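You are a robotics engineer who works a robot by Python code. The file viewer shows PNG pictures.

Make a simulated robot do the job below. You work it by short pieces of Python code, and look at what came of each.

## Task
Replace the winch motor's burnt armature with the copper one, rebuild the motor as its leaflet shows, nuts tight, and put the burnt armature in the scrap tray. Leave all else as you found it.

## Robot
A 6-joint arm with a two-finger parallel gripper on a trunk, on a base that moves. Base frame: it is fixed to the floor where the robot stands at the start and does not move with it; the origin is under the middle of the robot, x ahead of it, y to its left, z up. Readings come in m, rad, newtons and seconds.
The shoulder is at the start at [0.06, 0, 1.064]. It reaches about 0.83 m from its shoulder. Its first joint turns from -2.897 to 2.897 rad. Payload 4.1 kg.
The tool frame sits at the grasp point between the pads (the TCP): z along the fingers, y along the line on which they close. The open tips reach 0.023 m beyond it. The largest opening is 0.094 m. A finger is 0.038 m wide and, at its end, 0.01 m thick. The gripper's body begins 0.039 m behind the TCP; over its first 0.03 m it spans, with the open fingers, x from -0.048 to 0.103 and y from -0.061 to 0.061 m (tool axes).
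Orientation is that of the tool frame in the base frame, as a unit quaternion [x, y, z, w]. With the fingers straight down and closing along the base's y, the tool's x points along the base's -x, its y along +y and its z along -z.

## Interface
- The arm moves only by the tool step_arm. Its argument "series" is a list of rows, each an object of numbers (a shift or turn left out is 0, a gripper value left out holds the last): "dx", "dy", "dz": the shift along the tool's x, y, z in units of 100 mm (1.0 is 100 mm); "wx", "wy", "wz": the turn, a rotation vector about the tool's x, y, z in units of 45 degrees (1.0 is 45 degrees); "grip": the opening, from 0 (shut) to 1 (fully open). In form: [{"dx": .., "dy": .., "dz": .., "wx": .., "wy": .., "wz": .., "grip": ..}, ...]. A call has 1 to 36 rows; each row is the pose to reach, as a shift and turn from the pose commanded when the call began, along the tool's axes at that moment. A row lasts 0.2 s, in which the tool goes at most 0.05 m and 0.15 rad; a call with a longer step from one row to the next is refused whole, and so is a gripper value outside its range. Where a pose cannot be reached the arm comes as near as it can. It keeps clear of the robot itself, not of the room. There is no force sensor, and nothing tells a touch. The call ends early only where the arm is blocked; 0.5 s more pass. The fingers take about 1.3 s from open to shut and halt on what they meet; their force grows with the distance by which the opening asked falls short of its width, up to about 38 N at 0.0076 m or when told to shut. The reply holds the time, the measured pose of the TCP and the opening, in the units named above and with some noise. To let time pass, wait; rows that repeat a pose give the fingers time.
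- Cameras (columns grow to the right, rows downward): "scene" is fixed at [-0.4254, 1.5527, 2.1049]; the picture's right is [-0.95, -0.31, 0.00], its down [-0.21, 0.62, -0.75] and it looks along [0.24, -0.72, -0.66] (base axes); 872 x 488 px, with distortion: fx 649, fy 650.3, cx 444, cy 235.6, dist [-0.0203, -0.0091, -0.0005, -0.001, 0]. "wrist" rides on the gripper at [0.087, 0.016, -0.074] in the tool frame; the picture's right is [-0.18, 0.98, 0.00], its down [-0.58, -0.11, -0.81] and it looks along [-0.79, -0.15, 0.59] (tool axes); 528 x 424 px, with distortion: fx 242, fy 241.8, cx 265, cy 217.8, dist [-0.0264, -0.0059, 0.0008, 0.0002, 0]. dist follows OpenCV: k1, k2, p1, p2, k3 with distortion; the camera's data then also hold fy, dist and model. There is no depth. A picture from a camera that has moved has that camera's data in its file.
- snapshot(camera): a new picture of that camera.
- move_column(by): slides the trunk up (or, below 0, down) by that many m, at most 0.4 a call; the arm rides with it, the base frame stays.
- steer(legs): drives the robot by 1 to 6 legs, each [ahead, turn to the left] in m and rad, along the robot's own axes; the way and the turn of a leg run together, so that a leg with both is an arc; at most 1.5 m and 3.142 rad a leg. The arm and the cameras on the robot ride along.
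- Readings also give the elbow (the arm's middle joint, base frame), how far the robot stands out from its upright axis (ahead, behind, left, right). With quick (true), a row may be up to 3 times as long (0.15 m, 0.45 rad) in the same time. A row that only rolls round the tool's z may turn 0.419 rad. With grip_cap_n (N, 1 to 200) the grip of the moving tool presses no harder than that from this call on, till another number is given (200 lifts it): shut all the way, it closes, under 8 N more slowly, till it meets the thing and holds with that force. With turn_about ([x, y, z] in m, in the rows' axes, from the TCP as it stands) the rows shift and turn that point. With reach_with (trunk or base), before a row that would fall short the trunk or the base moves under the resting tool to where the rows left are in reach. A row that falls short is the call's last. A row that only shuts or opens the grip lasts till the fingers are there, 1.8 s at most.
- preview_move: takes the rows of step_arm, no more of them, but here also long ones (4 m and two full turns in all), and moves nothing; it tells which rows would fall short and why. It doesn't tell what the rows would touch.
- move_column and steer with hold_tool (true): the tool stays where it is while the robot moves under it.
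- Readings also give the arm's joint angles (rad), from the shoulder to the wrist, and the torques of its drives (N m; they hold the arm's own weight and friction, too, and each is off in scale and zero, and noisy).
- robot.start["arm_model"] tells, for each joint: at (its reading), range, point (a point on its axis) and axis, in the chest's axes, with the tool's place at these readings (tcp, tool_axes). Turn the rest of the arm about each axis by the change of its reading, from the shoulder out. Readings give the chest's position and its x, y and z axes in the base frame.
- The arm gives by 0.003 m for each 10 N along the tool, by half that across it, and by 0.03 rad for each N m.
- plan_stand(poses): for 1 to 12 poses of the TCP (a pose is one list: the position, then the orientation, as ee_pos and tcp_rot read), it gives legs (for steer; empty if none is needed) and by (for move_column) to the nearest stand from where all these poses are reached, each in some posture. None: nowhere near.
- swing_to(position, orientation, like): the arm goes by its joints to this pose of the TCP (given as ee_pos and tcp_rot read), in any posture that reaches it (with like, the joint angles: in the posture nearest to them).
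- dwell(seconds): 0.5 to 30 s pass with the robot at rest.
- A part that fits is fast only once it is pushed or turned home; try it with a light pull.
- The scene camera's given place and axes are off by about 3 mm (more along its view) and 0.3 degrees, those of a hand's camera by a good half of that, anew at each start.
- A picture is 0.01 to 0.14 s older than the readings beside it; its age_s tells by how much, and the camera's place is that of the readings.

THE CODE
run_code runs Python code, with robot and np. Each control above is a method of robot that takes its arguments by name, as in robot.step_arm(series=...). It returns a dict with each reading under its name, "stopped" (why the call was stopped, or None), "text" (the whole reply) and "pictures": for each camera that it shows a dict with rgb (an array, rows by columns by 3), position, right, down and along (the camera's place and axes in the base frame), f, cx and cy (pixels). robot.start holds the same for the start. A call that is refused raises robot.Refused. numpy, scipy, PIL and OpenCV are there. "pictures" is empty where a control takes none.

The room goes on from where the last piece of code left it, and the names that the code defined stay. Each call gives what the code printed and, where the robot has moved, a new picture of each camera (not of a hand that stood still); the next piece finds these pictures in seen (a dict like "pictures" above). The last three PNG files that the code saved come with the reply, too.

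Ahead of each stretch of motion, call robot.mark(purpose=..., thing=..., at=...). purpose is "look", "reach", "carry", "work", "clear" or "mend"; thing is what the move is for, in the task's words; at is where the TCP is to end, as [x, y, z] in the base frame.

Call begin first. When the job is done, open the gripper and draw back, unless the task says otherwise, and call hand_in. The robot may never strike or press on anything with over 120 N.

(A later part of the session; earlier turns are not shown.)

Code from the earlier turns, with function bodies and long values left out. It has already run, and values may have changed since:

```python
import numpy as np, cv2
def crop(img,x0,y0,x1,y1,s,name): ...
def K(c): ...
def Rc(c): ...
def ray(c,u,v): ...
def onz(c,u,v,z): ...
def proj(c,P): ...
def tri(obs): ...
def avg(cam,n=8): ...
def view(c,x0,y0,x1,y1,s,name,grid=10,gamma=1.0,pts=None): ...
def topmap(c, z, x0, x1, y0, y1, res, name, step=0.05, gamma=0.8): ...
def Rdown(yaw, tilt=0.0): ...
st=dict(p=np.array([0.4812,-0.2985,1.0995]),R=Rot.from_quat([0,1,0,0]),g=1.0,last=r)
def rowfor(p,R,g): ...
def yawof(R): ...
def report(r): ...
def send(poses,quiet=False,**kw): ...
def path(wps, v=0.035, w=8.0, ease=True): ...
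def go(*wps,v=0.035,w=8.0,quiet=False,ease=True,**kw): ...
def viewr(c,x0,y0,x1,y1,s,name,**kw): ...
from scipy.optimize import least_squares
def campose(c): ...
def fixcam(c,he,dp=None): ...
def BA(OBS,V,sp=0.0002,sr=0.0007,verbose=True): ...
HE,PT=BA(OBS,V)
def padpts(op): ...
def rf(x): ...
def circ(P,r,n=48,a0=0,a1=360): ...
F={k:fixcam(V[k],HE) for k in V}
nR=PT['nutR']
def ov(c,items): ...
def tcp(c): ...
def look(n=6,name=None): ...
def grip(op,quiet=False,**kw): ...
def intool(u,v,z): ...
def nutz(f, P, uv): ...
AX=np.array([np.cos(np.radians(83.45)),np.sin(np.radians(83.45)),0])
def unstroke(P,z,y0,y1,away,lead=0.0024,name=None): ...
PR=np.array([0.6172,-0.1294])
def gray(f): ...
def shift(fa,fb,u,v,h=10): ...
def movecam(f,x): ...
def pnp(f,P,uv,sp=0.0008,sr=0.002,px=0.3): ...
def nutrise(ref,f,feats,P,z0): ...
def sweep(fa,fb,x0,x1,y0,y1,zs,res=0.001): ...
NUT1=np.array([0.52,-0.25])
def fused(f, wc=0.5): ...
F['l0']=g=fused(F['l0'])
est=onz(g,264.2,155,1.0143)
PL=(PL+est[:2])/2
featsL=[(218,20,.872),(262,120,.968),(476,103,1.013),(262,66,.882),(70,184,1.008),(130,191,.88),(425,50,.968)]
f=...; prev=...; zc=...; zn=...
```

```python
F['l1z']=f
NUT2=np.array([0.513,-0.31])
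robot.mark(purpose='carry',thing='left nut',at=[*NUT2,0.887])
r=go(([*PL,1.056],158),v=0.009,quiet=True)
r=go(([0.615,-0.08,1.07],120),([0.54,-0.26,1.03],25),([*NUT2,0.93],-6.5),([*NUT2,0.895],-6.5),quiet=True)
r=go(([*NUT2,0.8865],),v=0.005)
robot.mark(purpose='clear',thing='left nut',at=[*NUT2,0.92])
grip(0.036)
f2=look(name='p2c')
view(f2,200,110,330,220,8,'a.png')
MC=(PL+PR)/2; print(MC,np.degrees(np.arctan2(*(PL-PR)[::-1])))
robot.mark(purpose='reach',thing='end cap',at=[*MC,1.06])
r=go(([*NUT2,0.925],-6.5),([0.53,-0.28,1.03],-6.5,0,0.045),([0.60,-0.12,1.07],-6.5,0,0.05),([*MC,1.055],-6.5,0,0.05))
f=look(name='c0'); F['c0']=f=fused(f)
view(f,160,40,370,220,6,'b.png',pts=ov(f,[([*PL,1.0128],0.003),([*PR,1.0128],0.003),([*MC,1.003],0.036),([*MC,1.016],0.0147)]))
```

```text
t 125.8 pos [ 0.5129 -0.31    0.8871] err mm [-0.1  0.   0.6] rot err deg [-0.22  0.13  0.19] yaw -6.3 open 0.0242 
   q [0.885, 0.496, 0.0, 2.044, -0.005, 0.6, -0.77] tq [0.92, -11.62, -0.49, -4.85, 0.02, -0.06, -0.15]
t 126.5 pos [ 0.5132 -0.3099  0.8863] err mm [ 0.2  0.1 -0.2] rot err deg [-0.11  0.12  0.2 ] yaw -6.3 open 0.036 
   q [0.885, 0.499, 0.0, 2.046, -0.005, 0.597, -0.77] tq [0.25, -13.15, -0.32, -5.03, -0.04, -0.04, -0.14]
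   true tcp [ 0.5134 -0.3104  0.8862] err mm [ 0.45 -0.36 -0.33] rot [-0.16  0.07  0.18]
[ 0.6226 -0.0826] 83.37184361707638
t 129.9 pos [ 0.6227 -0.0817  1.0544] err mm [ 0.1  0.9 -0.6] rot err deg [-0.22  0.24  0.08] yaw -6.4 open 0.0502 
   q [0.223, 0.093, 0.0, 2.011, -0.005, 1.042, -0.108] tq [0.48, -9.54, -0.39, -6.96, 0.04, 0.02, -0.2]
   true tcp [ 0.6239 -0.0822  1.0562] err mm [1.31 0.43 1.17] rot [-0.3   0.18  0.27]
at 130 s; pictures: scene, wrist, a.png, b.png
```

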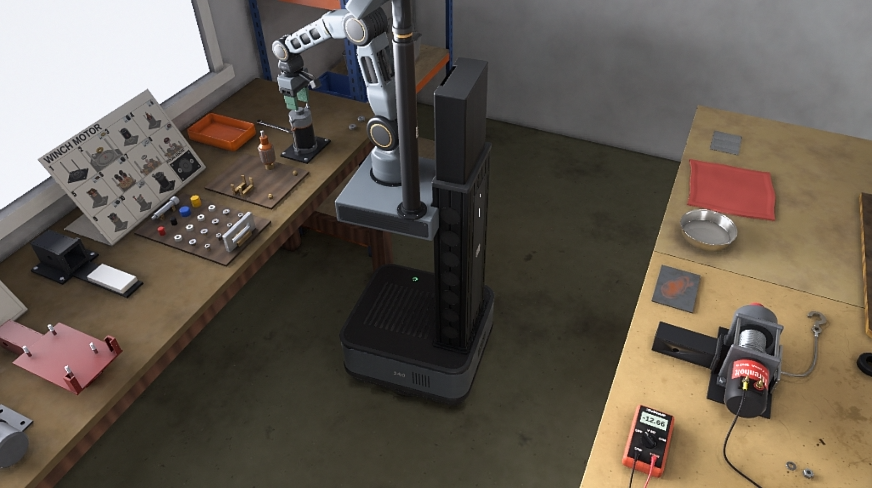

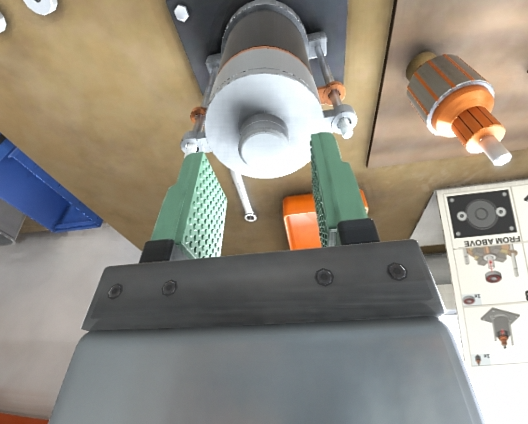

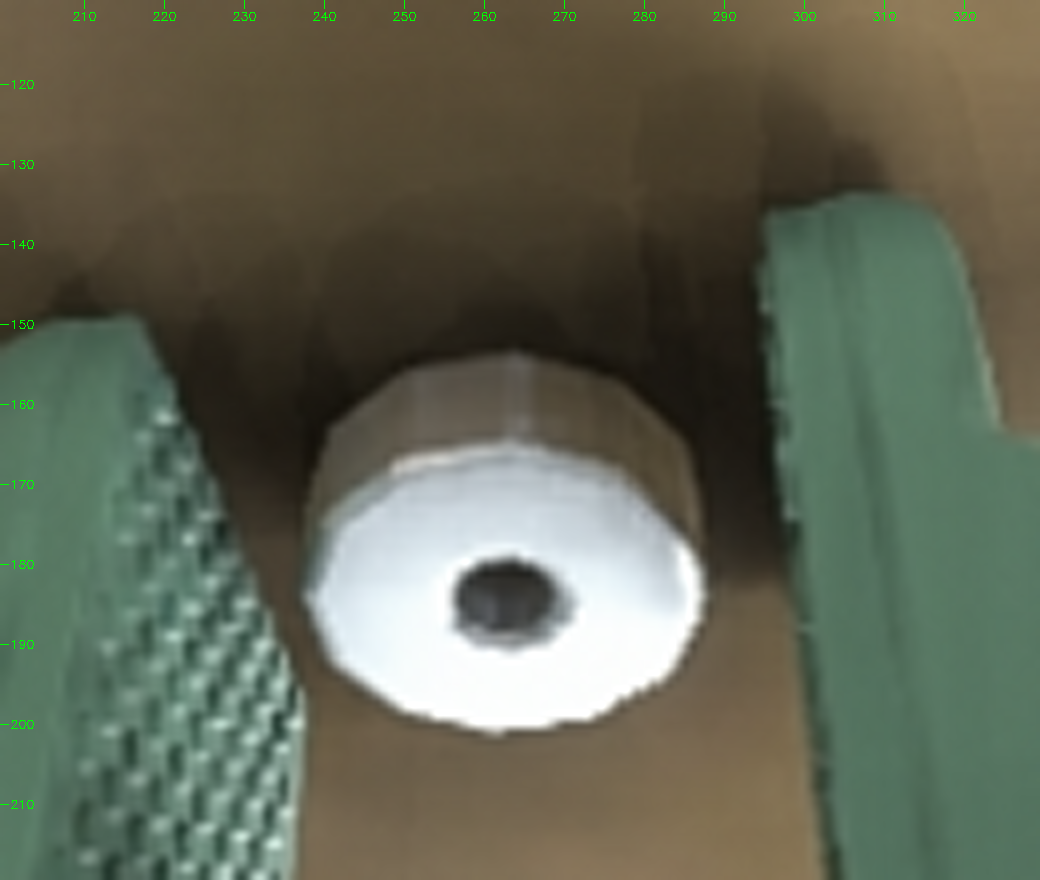

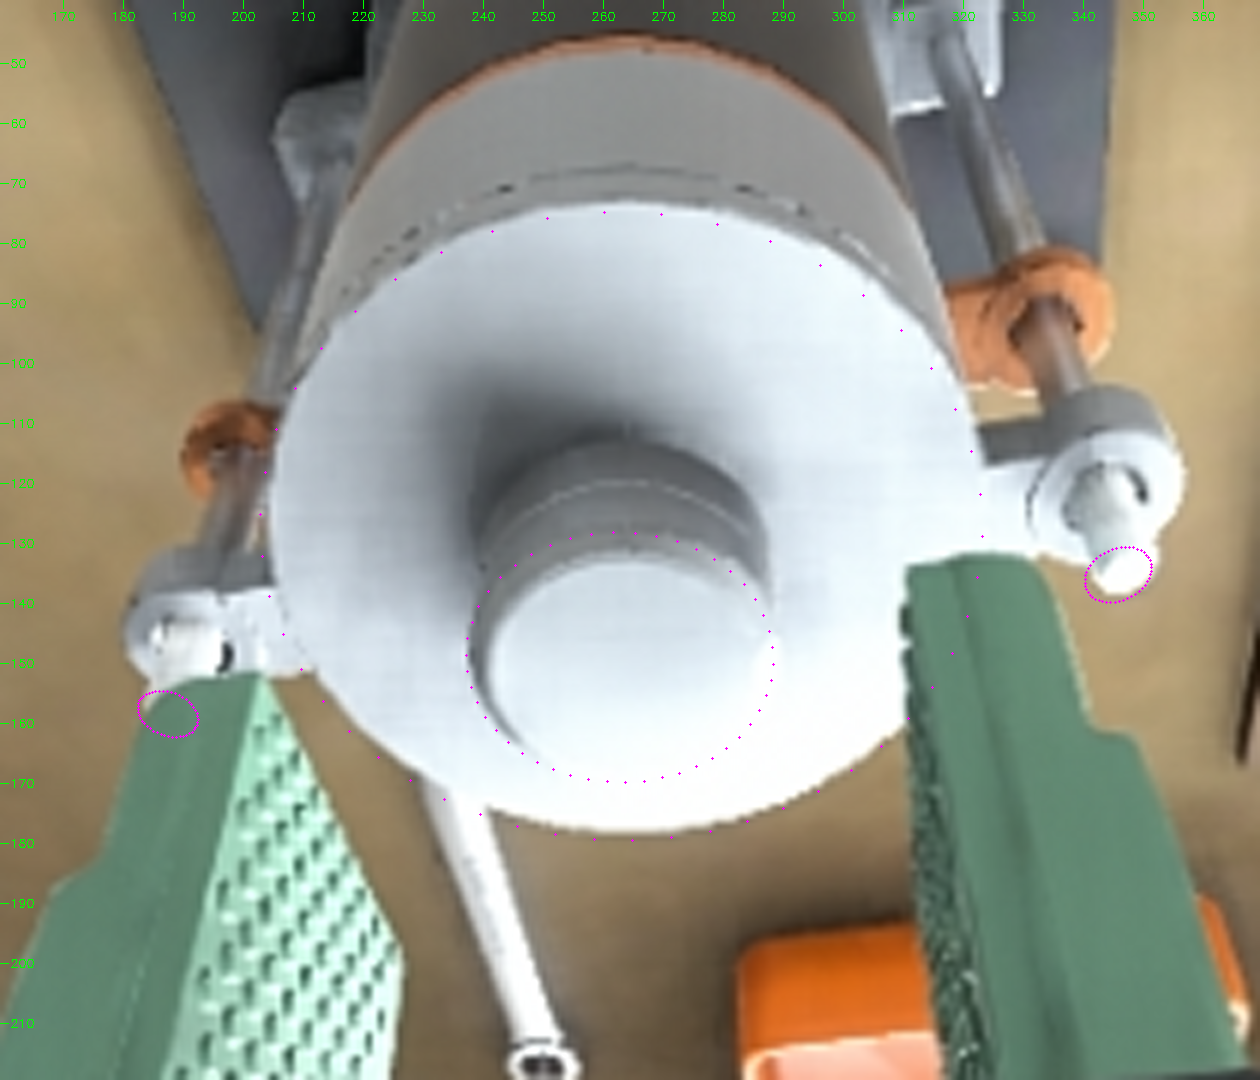

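```python
YW=-6.6
robot.mark(purpose='reach',thing='end cap',at=[*MC,1.0275])
r=go(([*MC,1.0275],YW,0,0.038),v=0.01,quiet=True)
r=grip(0)
f=look(name='c1')
robot.mark(purpose='carry',thing='end cap',at=[*MC,1.09])
r=go(([*MC,1.0355],),v=0.003)
f=look(name='c2')
view(F['c1'],150,60,380,240,5,'a.png');view(f,150,60,380,240,5,'b.png')
```

```text
t 131.8 pos [ 0.6219 -0.0832  1.0269] err mm [-0.7 -0.6 -0.6] rot err deg [ 0.1  -0.24  0.18] yaw -6.4 open 0.0294 
   q [0.225, 0.129, 0.0, 2.058, 0.0, 0.949, -0.113] tq [0.27, -9.51, -0.4, -6.92, 0.0, -0.09, -0.14]
   true tcp [ 0.6219 -0.0832  1.0274] err mm [-0.76 -0.57 -0.07] rot [-0.15 -0.25  0.32]
t 132.9 pos [ 0.6232 -0.0821  1.0365] err mm [0.6 0.5 1. ] rot err deg [-0.01 -0.23  0.18] yaw -6.4 open 0.0292 
   q [0.225, 0.115, 0.0, 2.046, 0.0, 0.976, -0.113] tq [0.38, -10.07, -0.55, -7.23, 0.02, 0.01, -0.19]
   true tcp [ 0.6233 -0.0828  1.037 ] err mm [ 0.62 -0.18  1.46] rot [-0.21 -0.32  0.29]
at 133 s; pictures: scene, wrist, a.png, b.png
```

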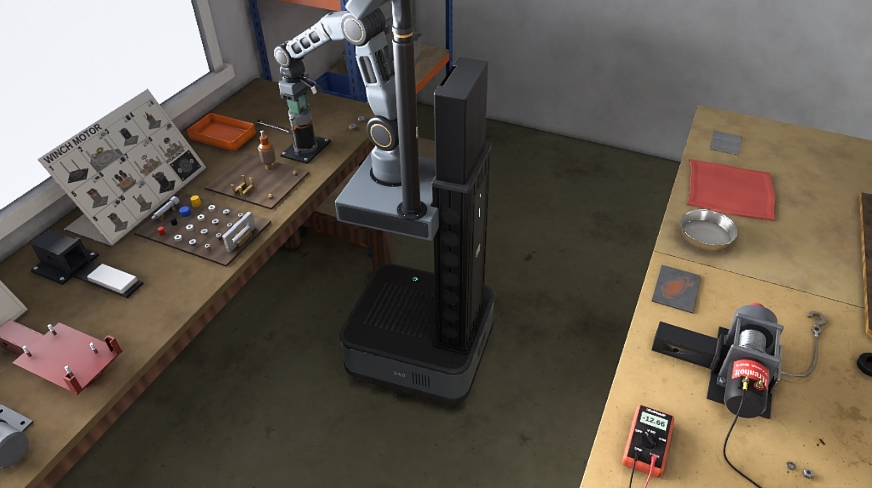

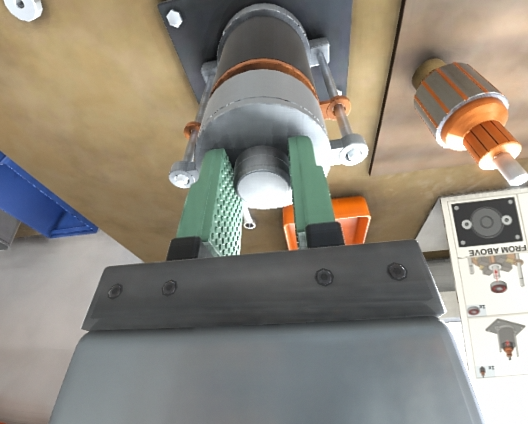

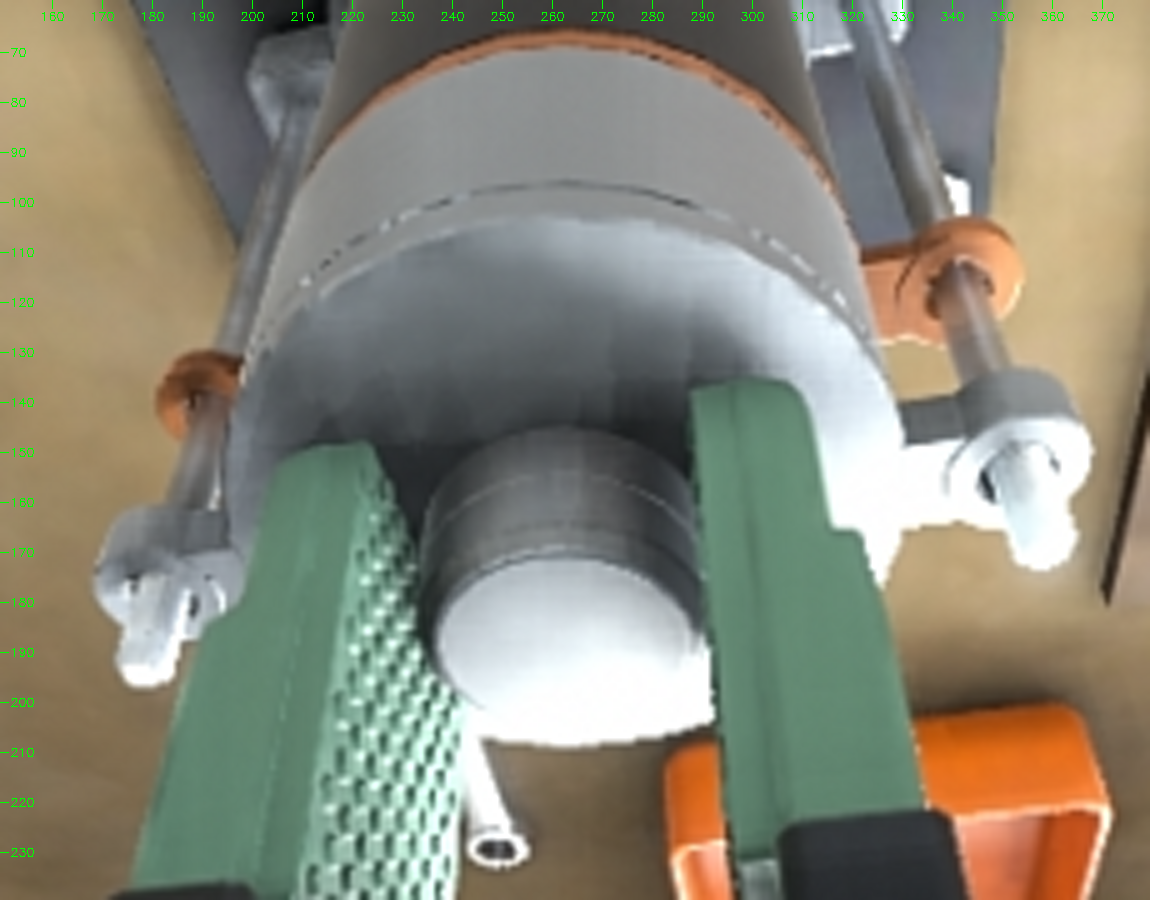

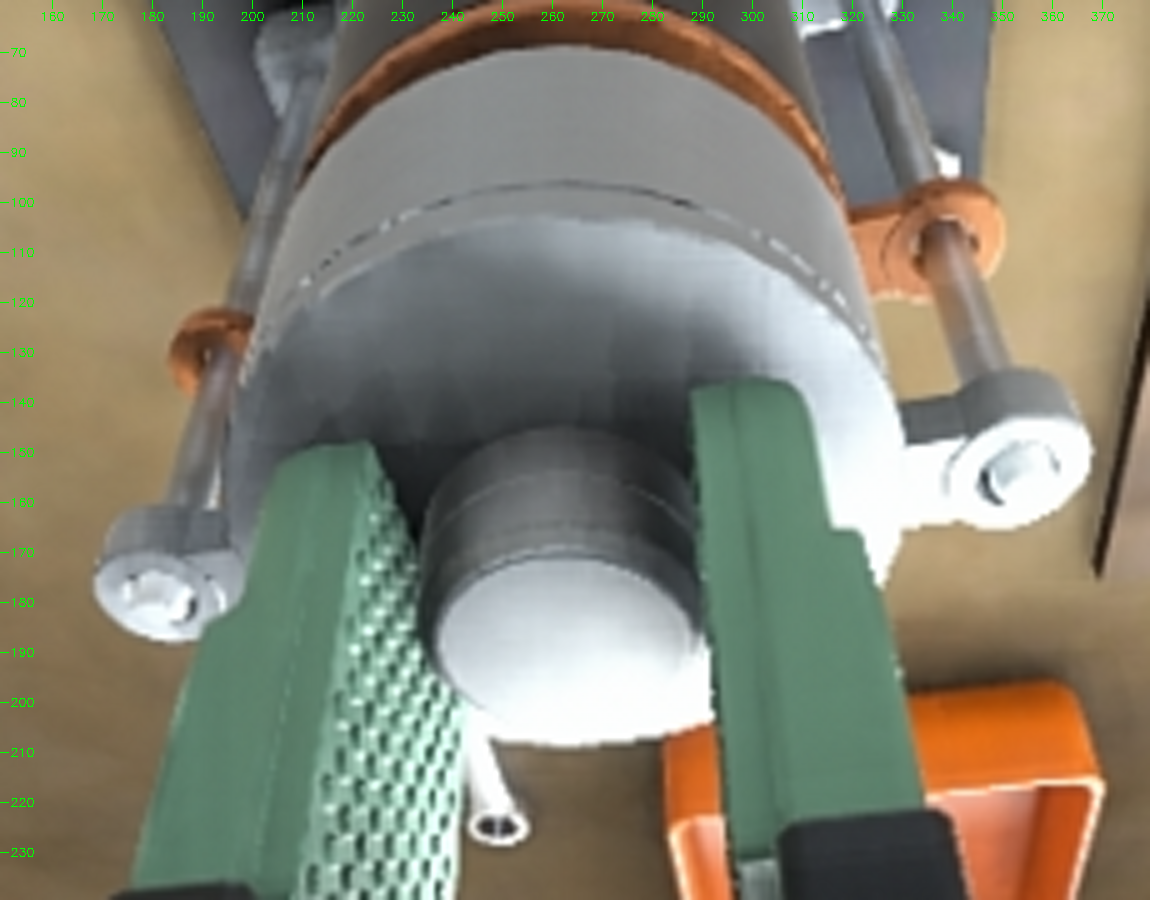

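```python
r=go(([*MC,1.095],),v=0.014)
f=look(name='c3')
view(f,150,0,380,200,5,'a.png')
CAP=np.array([0.635,-0.30])
robot.mark(purpose='carry',thing='end cap',at=[*CAP,0.921])
r=go(([0.626,-0.16,1.10],),([0.634,-0.28,1.04],),([*CAP,0.96],),([*CAP,0.928],),quiet=True)
r=go(([*CAP,0.9205],),v=0.004)
f=look(name='c4')
view(f,150,40,380,240,5,'b.png')
```

```text
t 134.5 pos [ 0.6227 -0.0827  1.0958] err mm [ 0.1 -0.1  0.8] rot err deg [ 0.1  -0.24  0.18] yaw -6.4 open 0.0292 
   q [0.225, 0.042, 0.0, 1.944, 0.0, 1.15, -0.113] tq [0.34, -9.39, -0.39, -7.87, 0.04, 0.05, -0.15]
   true tcp [ 0.6226 -0.0828  1.0955] err mm [-0.01 -0.15  0.48] rot [-0.11 -0.3   0.29]
t 138.1 pos [ 0.6365 -0.2997  0.9207] err mm [1.5 0.3 0.2] rot err deg [ 0.1  -0.24  0.18] yaw -6.4 open 0.0292 
   q [0.675, 0.611, 0.0, 1.707, 0.003, 0.82, -0.564] tq [0.03, -15.97, -0.53, -6.84, 0.0, -0.09, -0.11]
   true tcp [ 0.6349 -0.3005  0.9198] err mm [-0.15 -0.47 -0.68] rot [-0.12 -0.18  0.23]
at 138 s; pictures: scene, wrist, a.png, b.png
```

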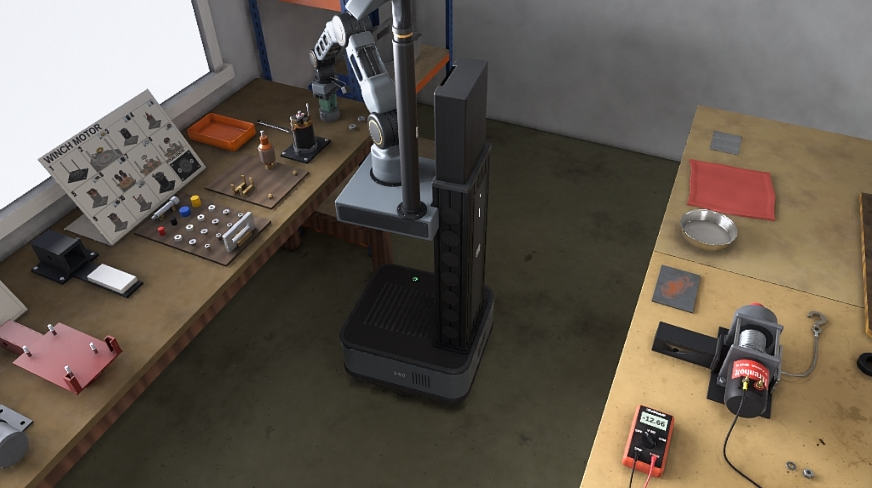

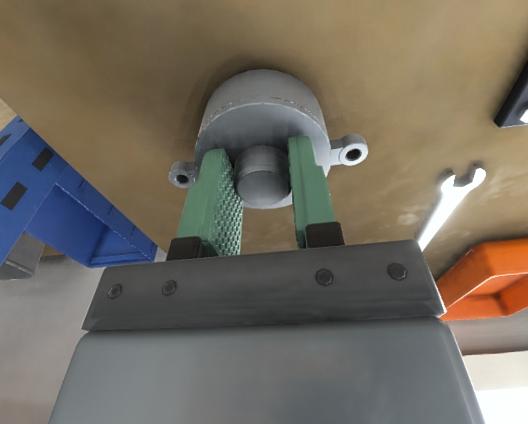

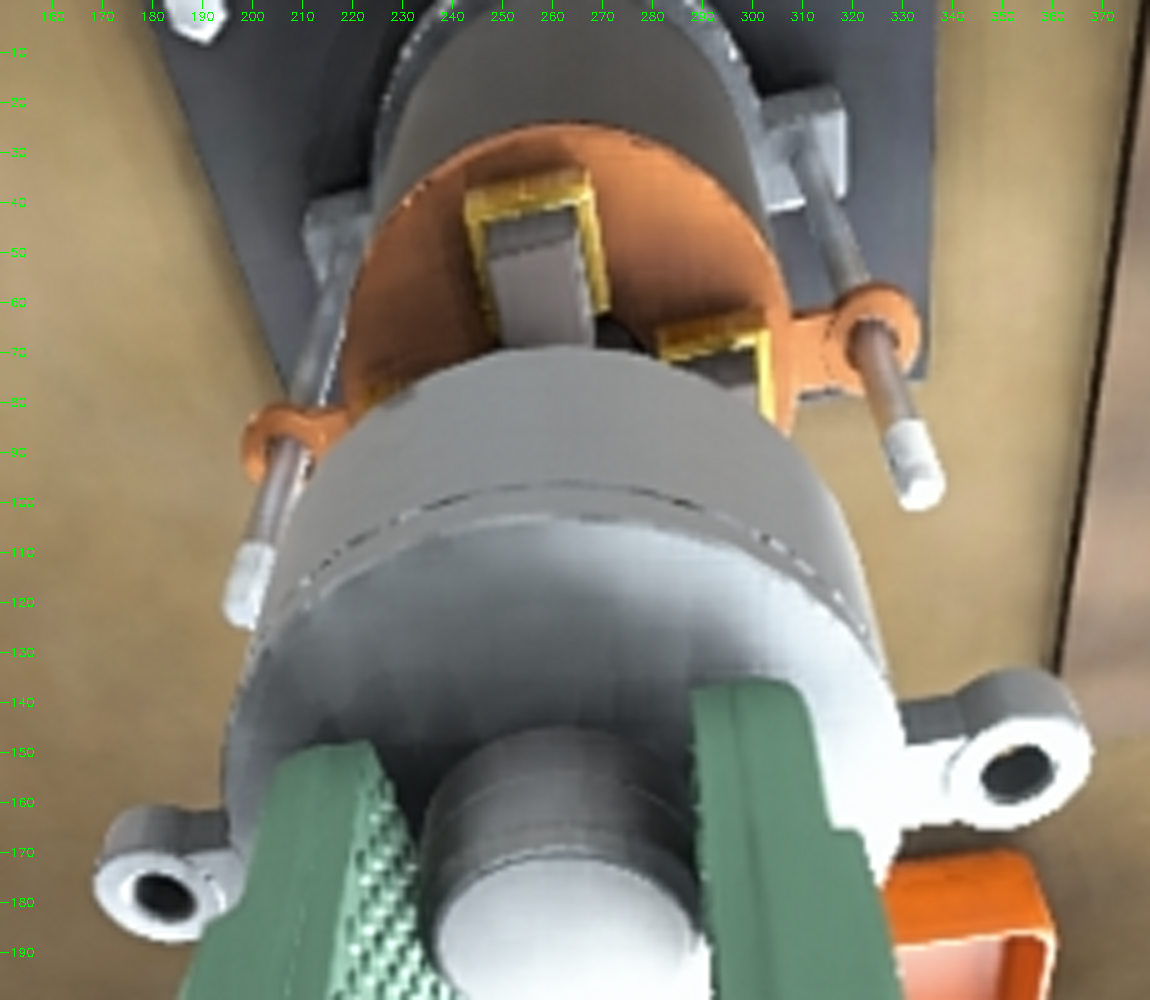

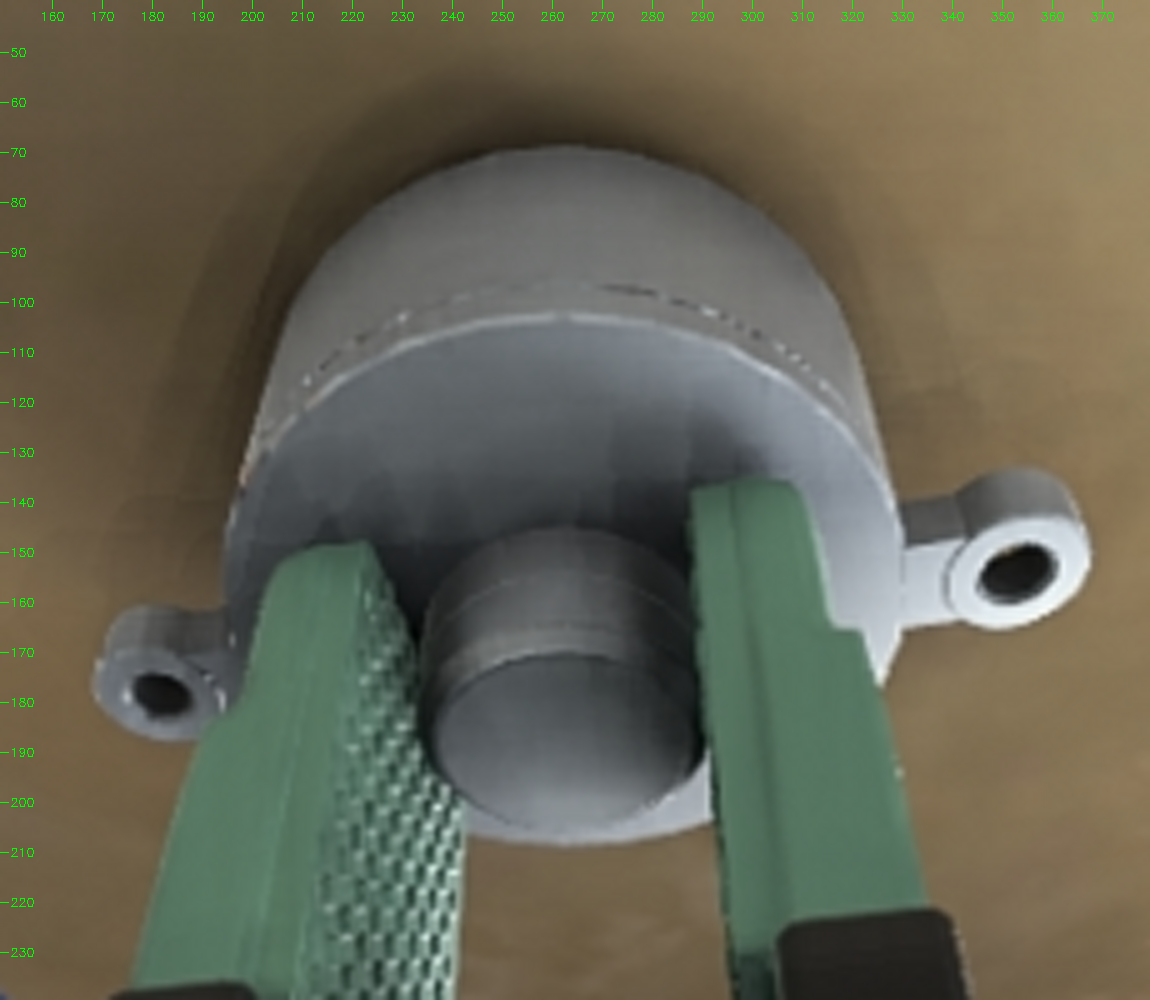

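```python
robot.mark(purpose='clear',thing='end cap',at=[*CAP,0.96])
grip(0.040)
f2=look(name='c5'); print(shift(F['c4'],f2,352,153,8),shift(F['c4'],f2,182,178,8),shift(F['c4'],f2,262,100,8))
robot.mark(purpose='reach',thing='bearing',at=[*MC,1.045])
r=go(([*CAP,0.96],),([0.632,-0.26,1.04],-15),([0.625,-0.12,1.07],-40,0,0.06),([*MC,1.06],-51.6,0,0.06))
f=look(10,name='b0'); F['b0']=f=fused(f)
view(f,170,40,360,210,7,'a.png')
```

```text
t 138.8 pos [ 0.6368 -0.2998  0.9206] err mm [1.8 0.2 0.1] rot err deg [ 0.1  -0.24  0.18] yaw -6.4 open 0.0403 
   q [0.674, 0.611, 0.0, 1.707, 0.002, 0.82, -0.564] tq [0.28, -15.67, -0.66, -6.06, 0.04, 0.0, -0.18]
   true tcp [ 0.6352 -0.3006  0.9198] err mm [ 0.17 -0.6  -0.74] rot [-0.14 -0.2   0.23]
[-0.49 -1.58] [ 0.   -1.73] [ 3.03 -2.92]
t 141.8 pos [ 0.6226 -0.0828  1.0592] err mm [-0.  -0.2 -0.8] rot err deg [-0.15 -0.05 -0.1 ] yaw -51.7 open 0.0597 
   q [0.225, 0.08, 0.0, 2.012, -0.002, 1.045, 0.677] tq [-0.14, -9.68, -0.35, -6.71, -0.04, -0.04, -0.15]
   true tcp [ 0.6215 -0.0828  1.0601] err mm [-1.15 -0.22  0.15] rot [-0.22 -0.08  0.01]
at 142 s; pictures: scene, wrist, a.png
```

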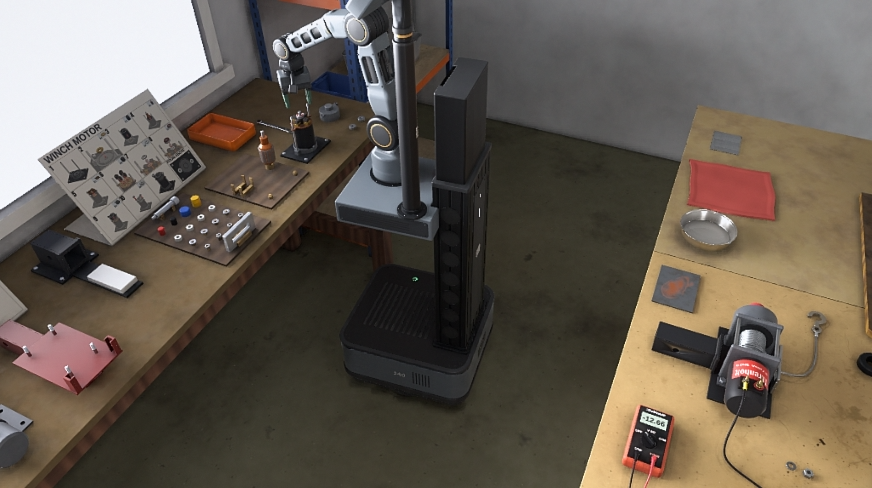

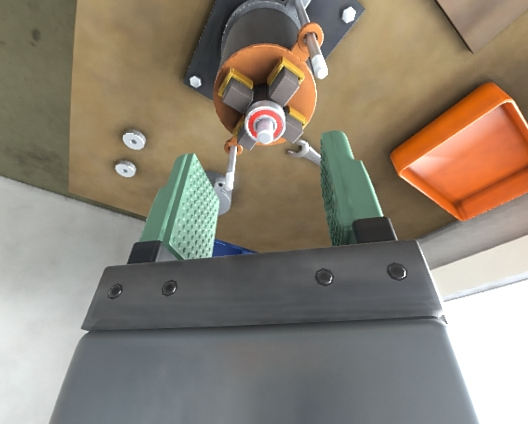

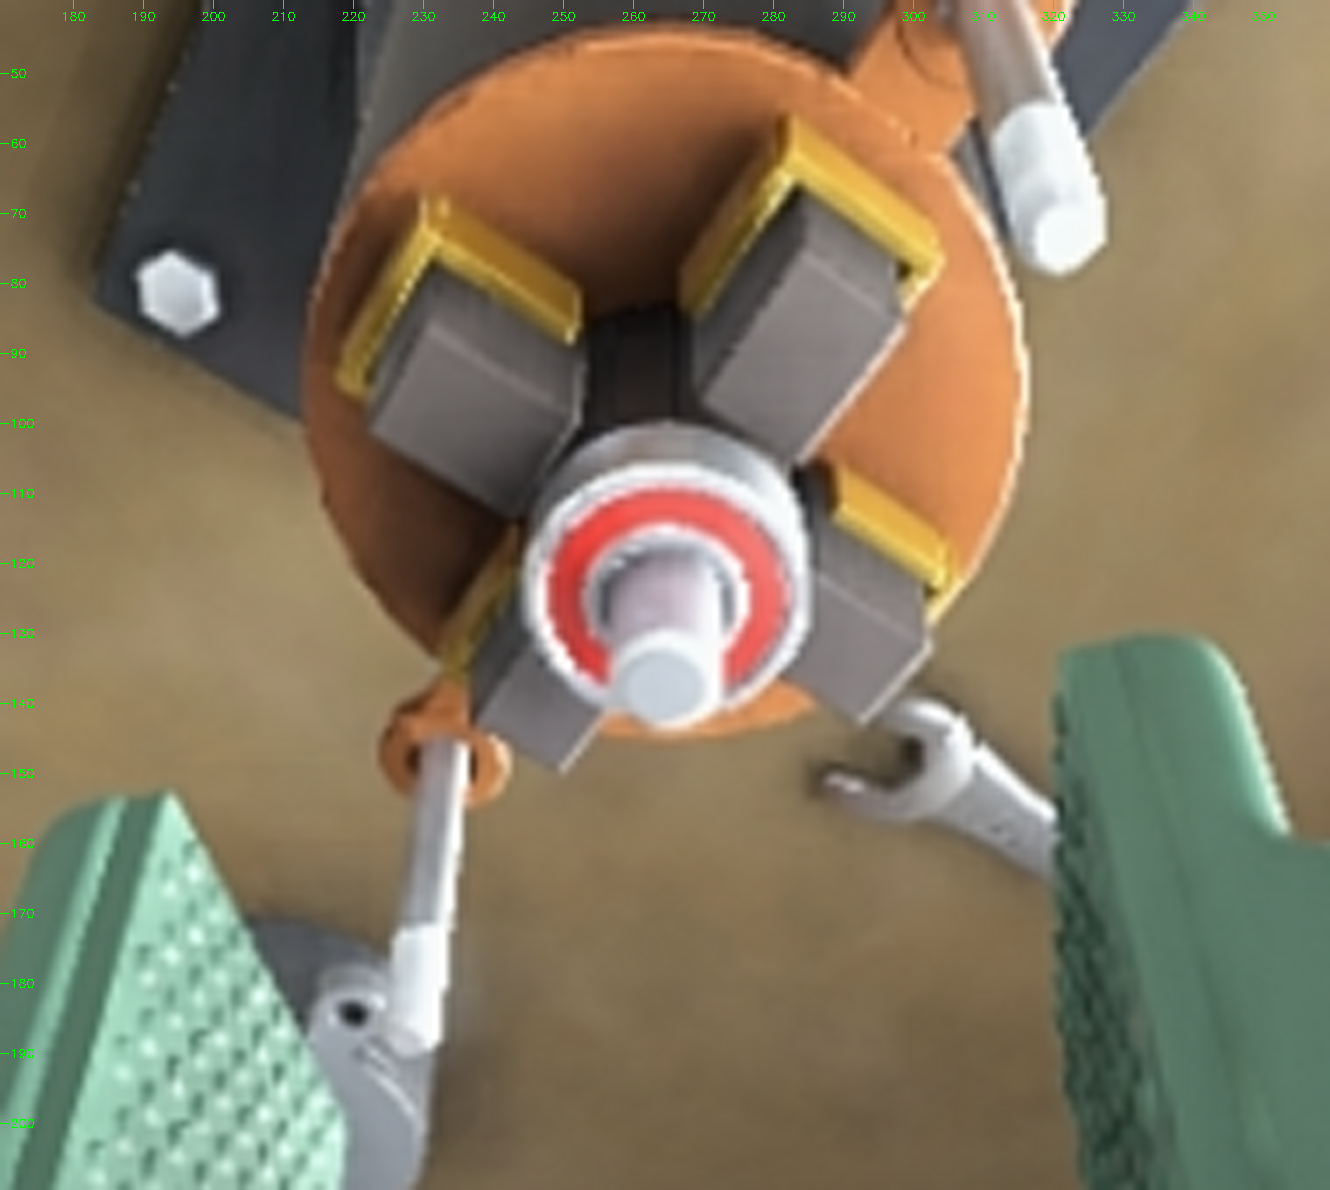

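```python
TH=np.radians(83.4); EY=np.array([np.cos(TH),np.sin(TH),0]); EX=np.array([np.sin(TH),-np.cos(TH),0]); EZ=np.array([0,0,1.])
def M(a,b,z): return np.array([MC[0],MC[1],0])+a*EX+b*EY+z*EZ
def Mk(k,r,t,z):  # k: 0 far, 1 left, 2 near, 3 right ; t anticlockwise
    a=k*np.pi/2; return M(r*np.cos(a)-t*np.sin(a),r*np.sin(a)+t*np.cos(a),z)
def toM(P):
    d=np.array(P)-[MC[0],MC[1],0]; return np.array([d@EX,d@EY,d[2]])
for k in ['boltNR','boltNL','nutR','studRb','plNR']: print(k,toM(PT[k])*1000)
f=F['b0']
BOLT=lambda sx,sy: M(sx*0.044,sy*0.064,0.872)
g=pnp(f,[M(0,.047,1.0125),M(0,-.047,1.0125),PT['boltNR']],[(321,73.5),(228,186),(194.7,81.5)]); print(g['res'],g['dx']*1000)
print('boltFL',toM(onz(g,348,15,0.872))*1000,'shaft top',nutz(g,MC,(264,137.5)),'bearing top',nutz(g,MC,(264.5,124.3)))
BO=[(2,'o',1,222,100.3),(2,'o',-1,231,85.5),(2,'i',-1,252.5,97.5),(1,'o',1,284,77.5),(1,'o',-1,299,86),(1,'i',1,269.5,97),(0,'o',1,303,132.3),(0,'o',-1,293,143),(3,'o',-1,237,143),(3,'o',1,249.7,150)]
def rb(x): return np.concatenate([proj(g,Mk(k,x[1] if io=='o' else x[2],s*x[3],x[0]))[0]-[u,v] for k,io,s,u,v in BO])
s=least_squares(rb,[0.99,0.028,0.012,0.006],x_scale=1e-3); print(s.x,s.fun.round(1))
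F['b0']=g
```

```text
boltNR [-43.9741 -64.5048 871.8072]
boltNL [-44.3264  63.7518 871.9926]
nutR [  -0.033   -47.291  1014.2584]
studRb [  0.3614 -46.9726 881.9696]
plNR [-54.8594 -75.4818 868.9178]
[[-0.156  -0.1561]
 [ 0.0352  0.5431]
 [ 0.2442 -0.0392]] [-0.4735 -0.2549  0.3018 -0.3309 -0.9996  2.0383]
boltFL [ 43.5464  64.3706 872.    ] shaft top 1.008369790835205 bearing top 0.9944293496408334
[0.9863 0.0283 0.0134 0.0056] [ 0.3  0.5 -0.3  0.4 -0.6  2.   0.3 -2.  -0.   0.5 -0.1 -0.7 -0.7 -0.1 -0.8  0.1 -0.6 -0.3 -0.3 -0.4]
at 142 s; pictures: none, as the robot has not moved
```

```python
def seg(a,b,n=12): return np.linspace(a,b,n)
def rect(k,r0,r1,h,z):
    c=[Mk(k,r0,-h,z),Mk(k,r1,-h,z),Mk(k,r1,h,z),Mk(k,r0,h,z)]
    return np.concatenate([seg(c[i],c[(i+1)%4]) for i in range(4)])
g=F['b0']
BO2=[b for b in BO if not(b[0]==1 and b[1]=='o' and b[2]==-1) and not (b[0]==2 and b[1]=='i')]
def rb(x): return np.concatenate([proj(g,Mk(k,x[1] if io=='o' else x[2],s*x[3],x[0]))[0]-[u,v] for k,io,s,u,v in BO2])
s=least_squares(rb,[0.99,0.028,0.012,0.006],x_scale=1e-3); print(s.x,s.fun.round(1))
HO=[(2,1,217.8,95),(2,-1,230.8,73),(1,1,282.5,62.8),(1,-1,304.3,77.5),(0,1,306.5,124),(3,-1,232.5,134)]
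def rh(x): return np.concatenate([proj(g,Mk(k,x[1],s*x[2],x[0]))[0]-[u,v] for k,s,u,v in HO])
s2=least_squares(rh,[0.975,0.03,0.008],x_scale=1e-3); print(s2.x,s2.fun.round(1))
pts=np.concatenate([rect(k,s.x[2],s.x[1],s.x[3],s.x[0]) for k in range(4)]+[rect(k,0.0135,s2.x[1],s2.x[2],s2.x[0]) for k in range(4)]+[circ(M(0,0,0.9944),0.012),circ(M(0,0,0.9874),0.012),circ(M(0,0,1.008),0.0045),circ(M(0,0,0.969),0.036,96)])
view(g,205,35,325,160,10,'a.png',pts=proj(g,pts),gamma=0.75)
view(g,205,35,325,160,10,'b.png',gamma=0.5)
```

```text
[0.9866 0.0282 0.0132 0.0054] [ 0.5  0.6 -0.3  0.9  0.4 -1.5 -0.1 -0.1 -0.8  0.3 -0.7  0.2 -0.4 -0.1 -0.4 -0.2]
[0.9769 0.0307 0.0083] [ 0.7 -0.4 -0.2 -0.5 -0.  -0.8 -0.7  1.  -0.3 -0.5 -0.   1.5]
at 142 s; pictures: a.png, b.png
```

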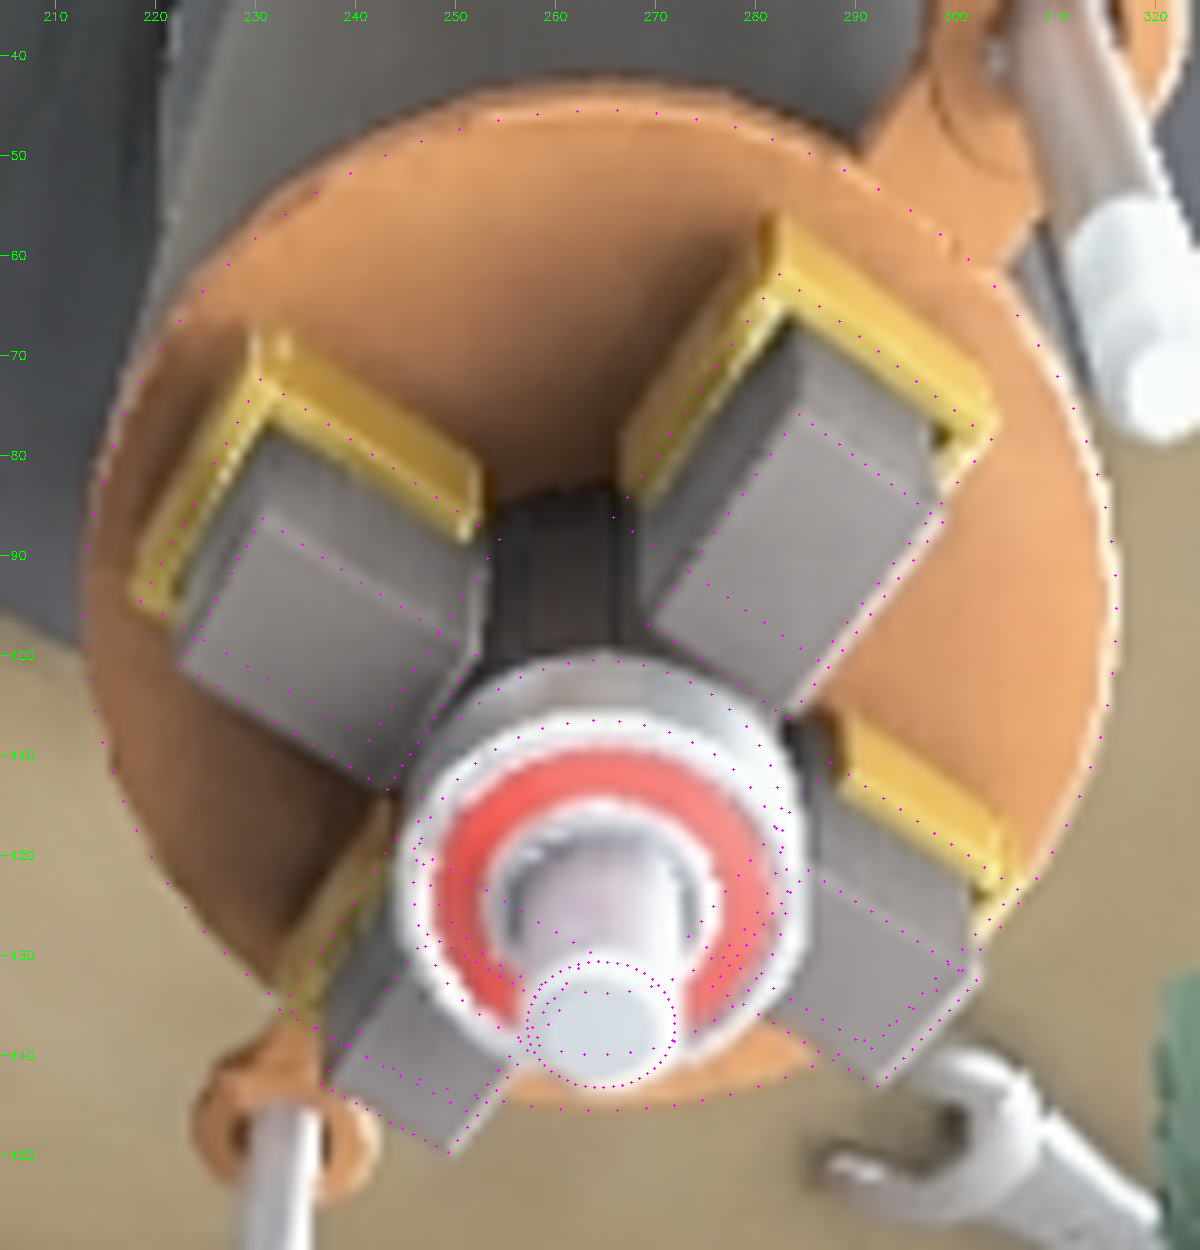

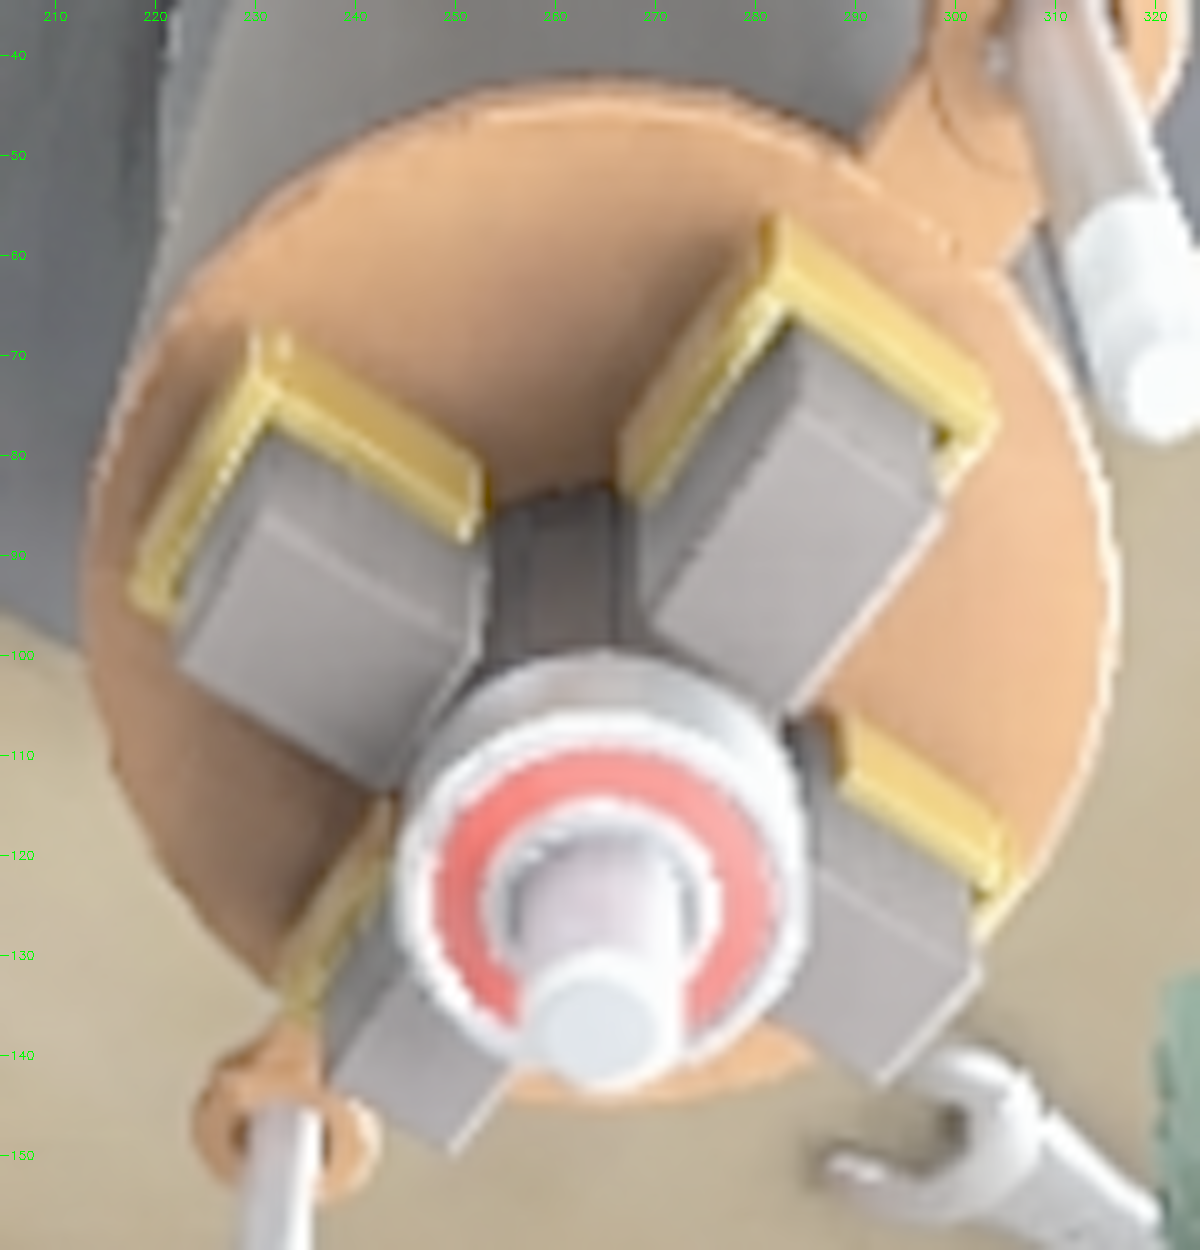

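```python
robot.mark(purpose='reach',thing='bearing',at=[*MC,1.011])
r=go(([*MC,1.03],-51.6,0,0.036),([*MC,1.011],-51.6,0,0.034),v=0.012)
f=look(name='b1')
r=grip(0)
f=look(name='b2')
robot.mark(purpose='carry',thing='bearing',at=[*MC,1.05])
r=go(([*MC,1.017],),v=0.002)
f=look(name='b3')
view(F['b1'],190,100,340,230,7,'a.png');view(F['b2'],190,100,340,230,7,'b.png');view(f,190,100,340,230,7,'c.png')
```

```text
t 143.4 pos [ 0.6243 -0.0834  1.0112] err mm [ 1.7 -0.8  0.2] rot err deg [0.   0.   0.01] yaw -51.6 open 0.0346 
   q [0.225, 0.159, 0.0, 2.077, 0.002, 0.906, 0.674] tq [0.59, -9.62, -0.48, -6.2, 0.05, -0.09, -0.18]
   true tcp [ 0.623  -0.0838  1.0101] err mm [ 0.32 -1.15 -0.95] rot [ 0.02  0.02 -0.06]
t 144.1 pos [ 0.6243 -0.0834  1.011 ] err mm [ 1.7 -0.8  0. ] rot err deg [0.   0.   0.01] yaw -51.6 open 0.0246 
   q [0.225, 0.159, 0.0, 2.077, 0.002, 0.906, 0.674] tq [0.47, -9.74, -0.49, -6.59, 0.05, 0.0, -0.17]
   true tcp [ 0.623  -0.0838  1.0099] err mm [ 0.34 -1.15 -1.15] rot [ 0.02  0.02 -0.06]
t 145.1 pos [ 0.6232 -0.0834  1.0173] err mm [ 0.6 -0.8  0.3] rot err deg [0.   0.   0.01] yaw -51.6 open 0.0245 
   q [0.225, 0.147, 0.0, 2.07, 0.002, 0.923, 0.675] tq [0.26, -10.04, -0.42, -6.76, 0.08, 0.03, -0.15]
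   true tcp [ 0.6226 -0.0827  1.0178] err mm [-0.05 -0.08  0.75] rot [ 0.05 -0.03 -0.02]
at 145 s; pictures: scene, wrist, a.png, b.png, c.png
```

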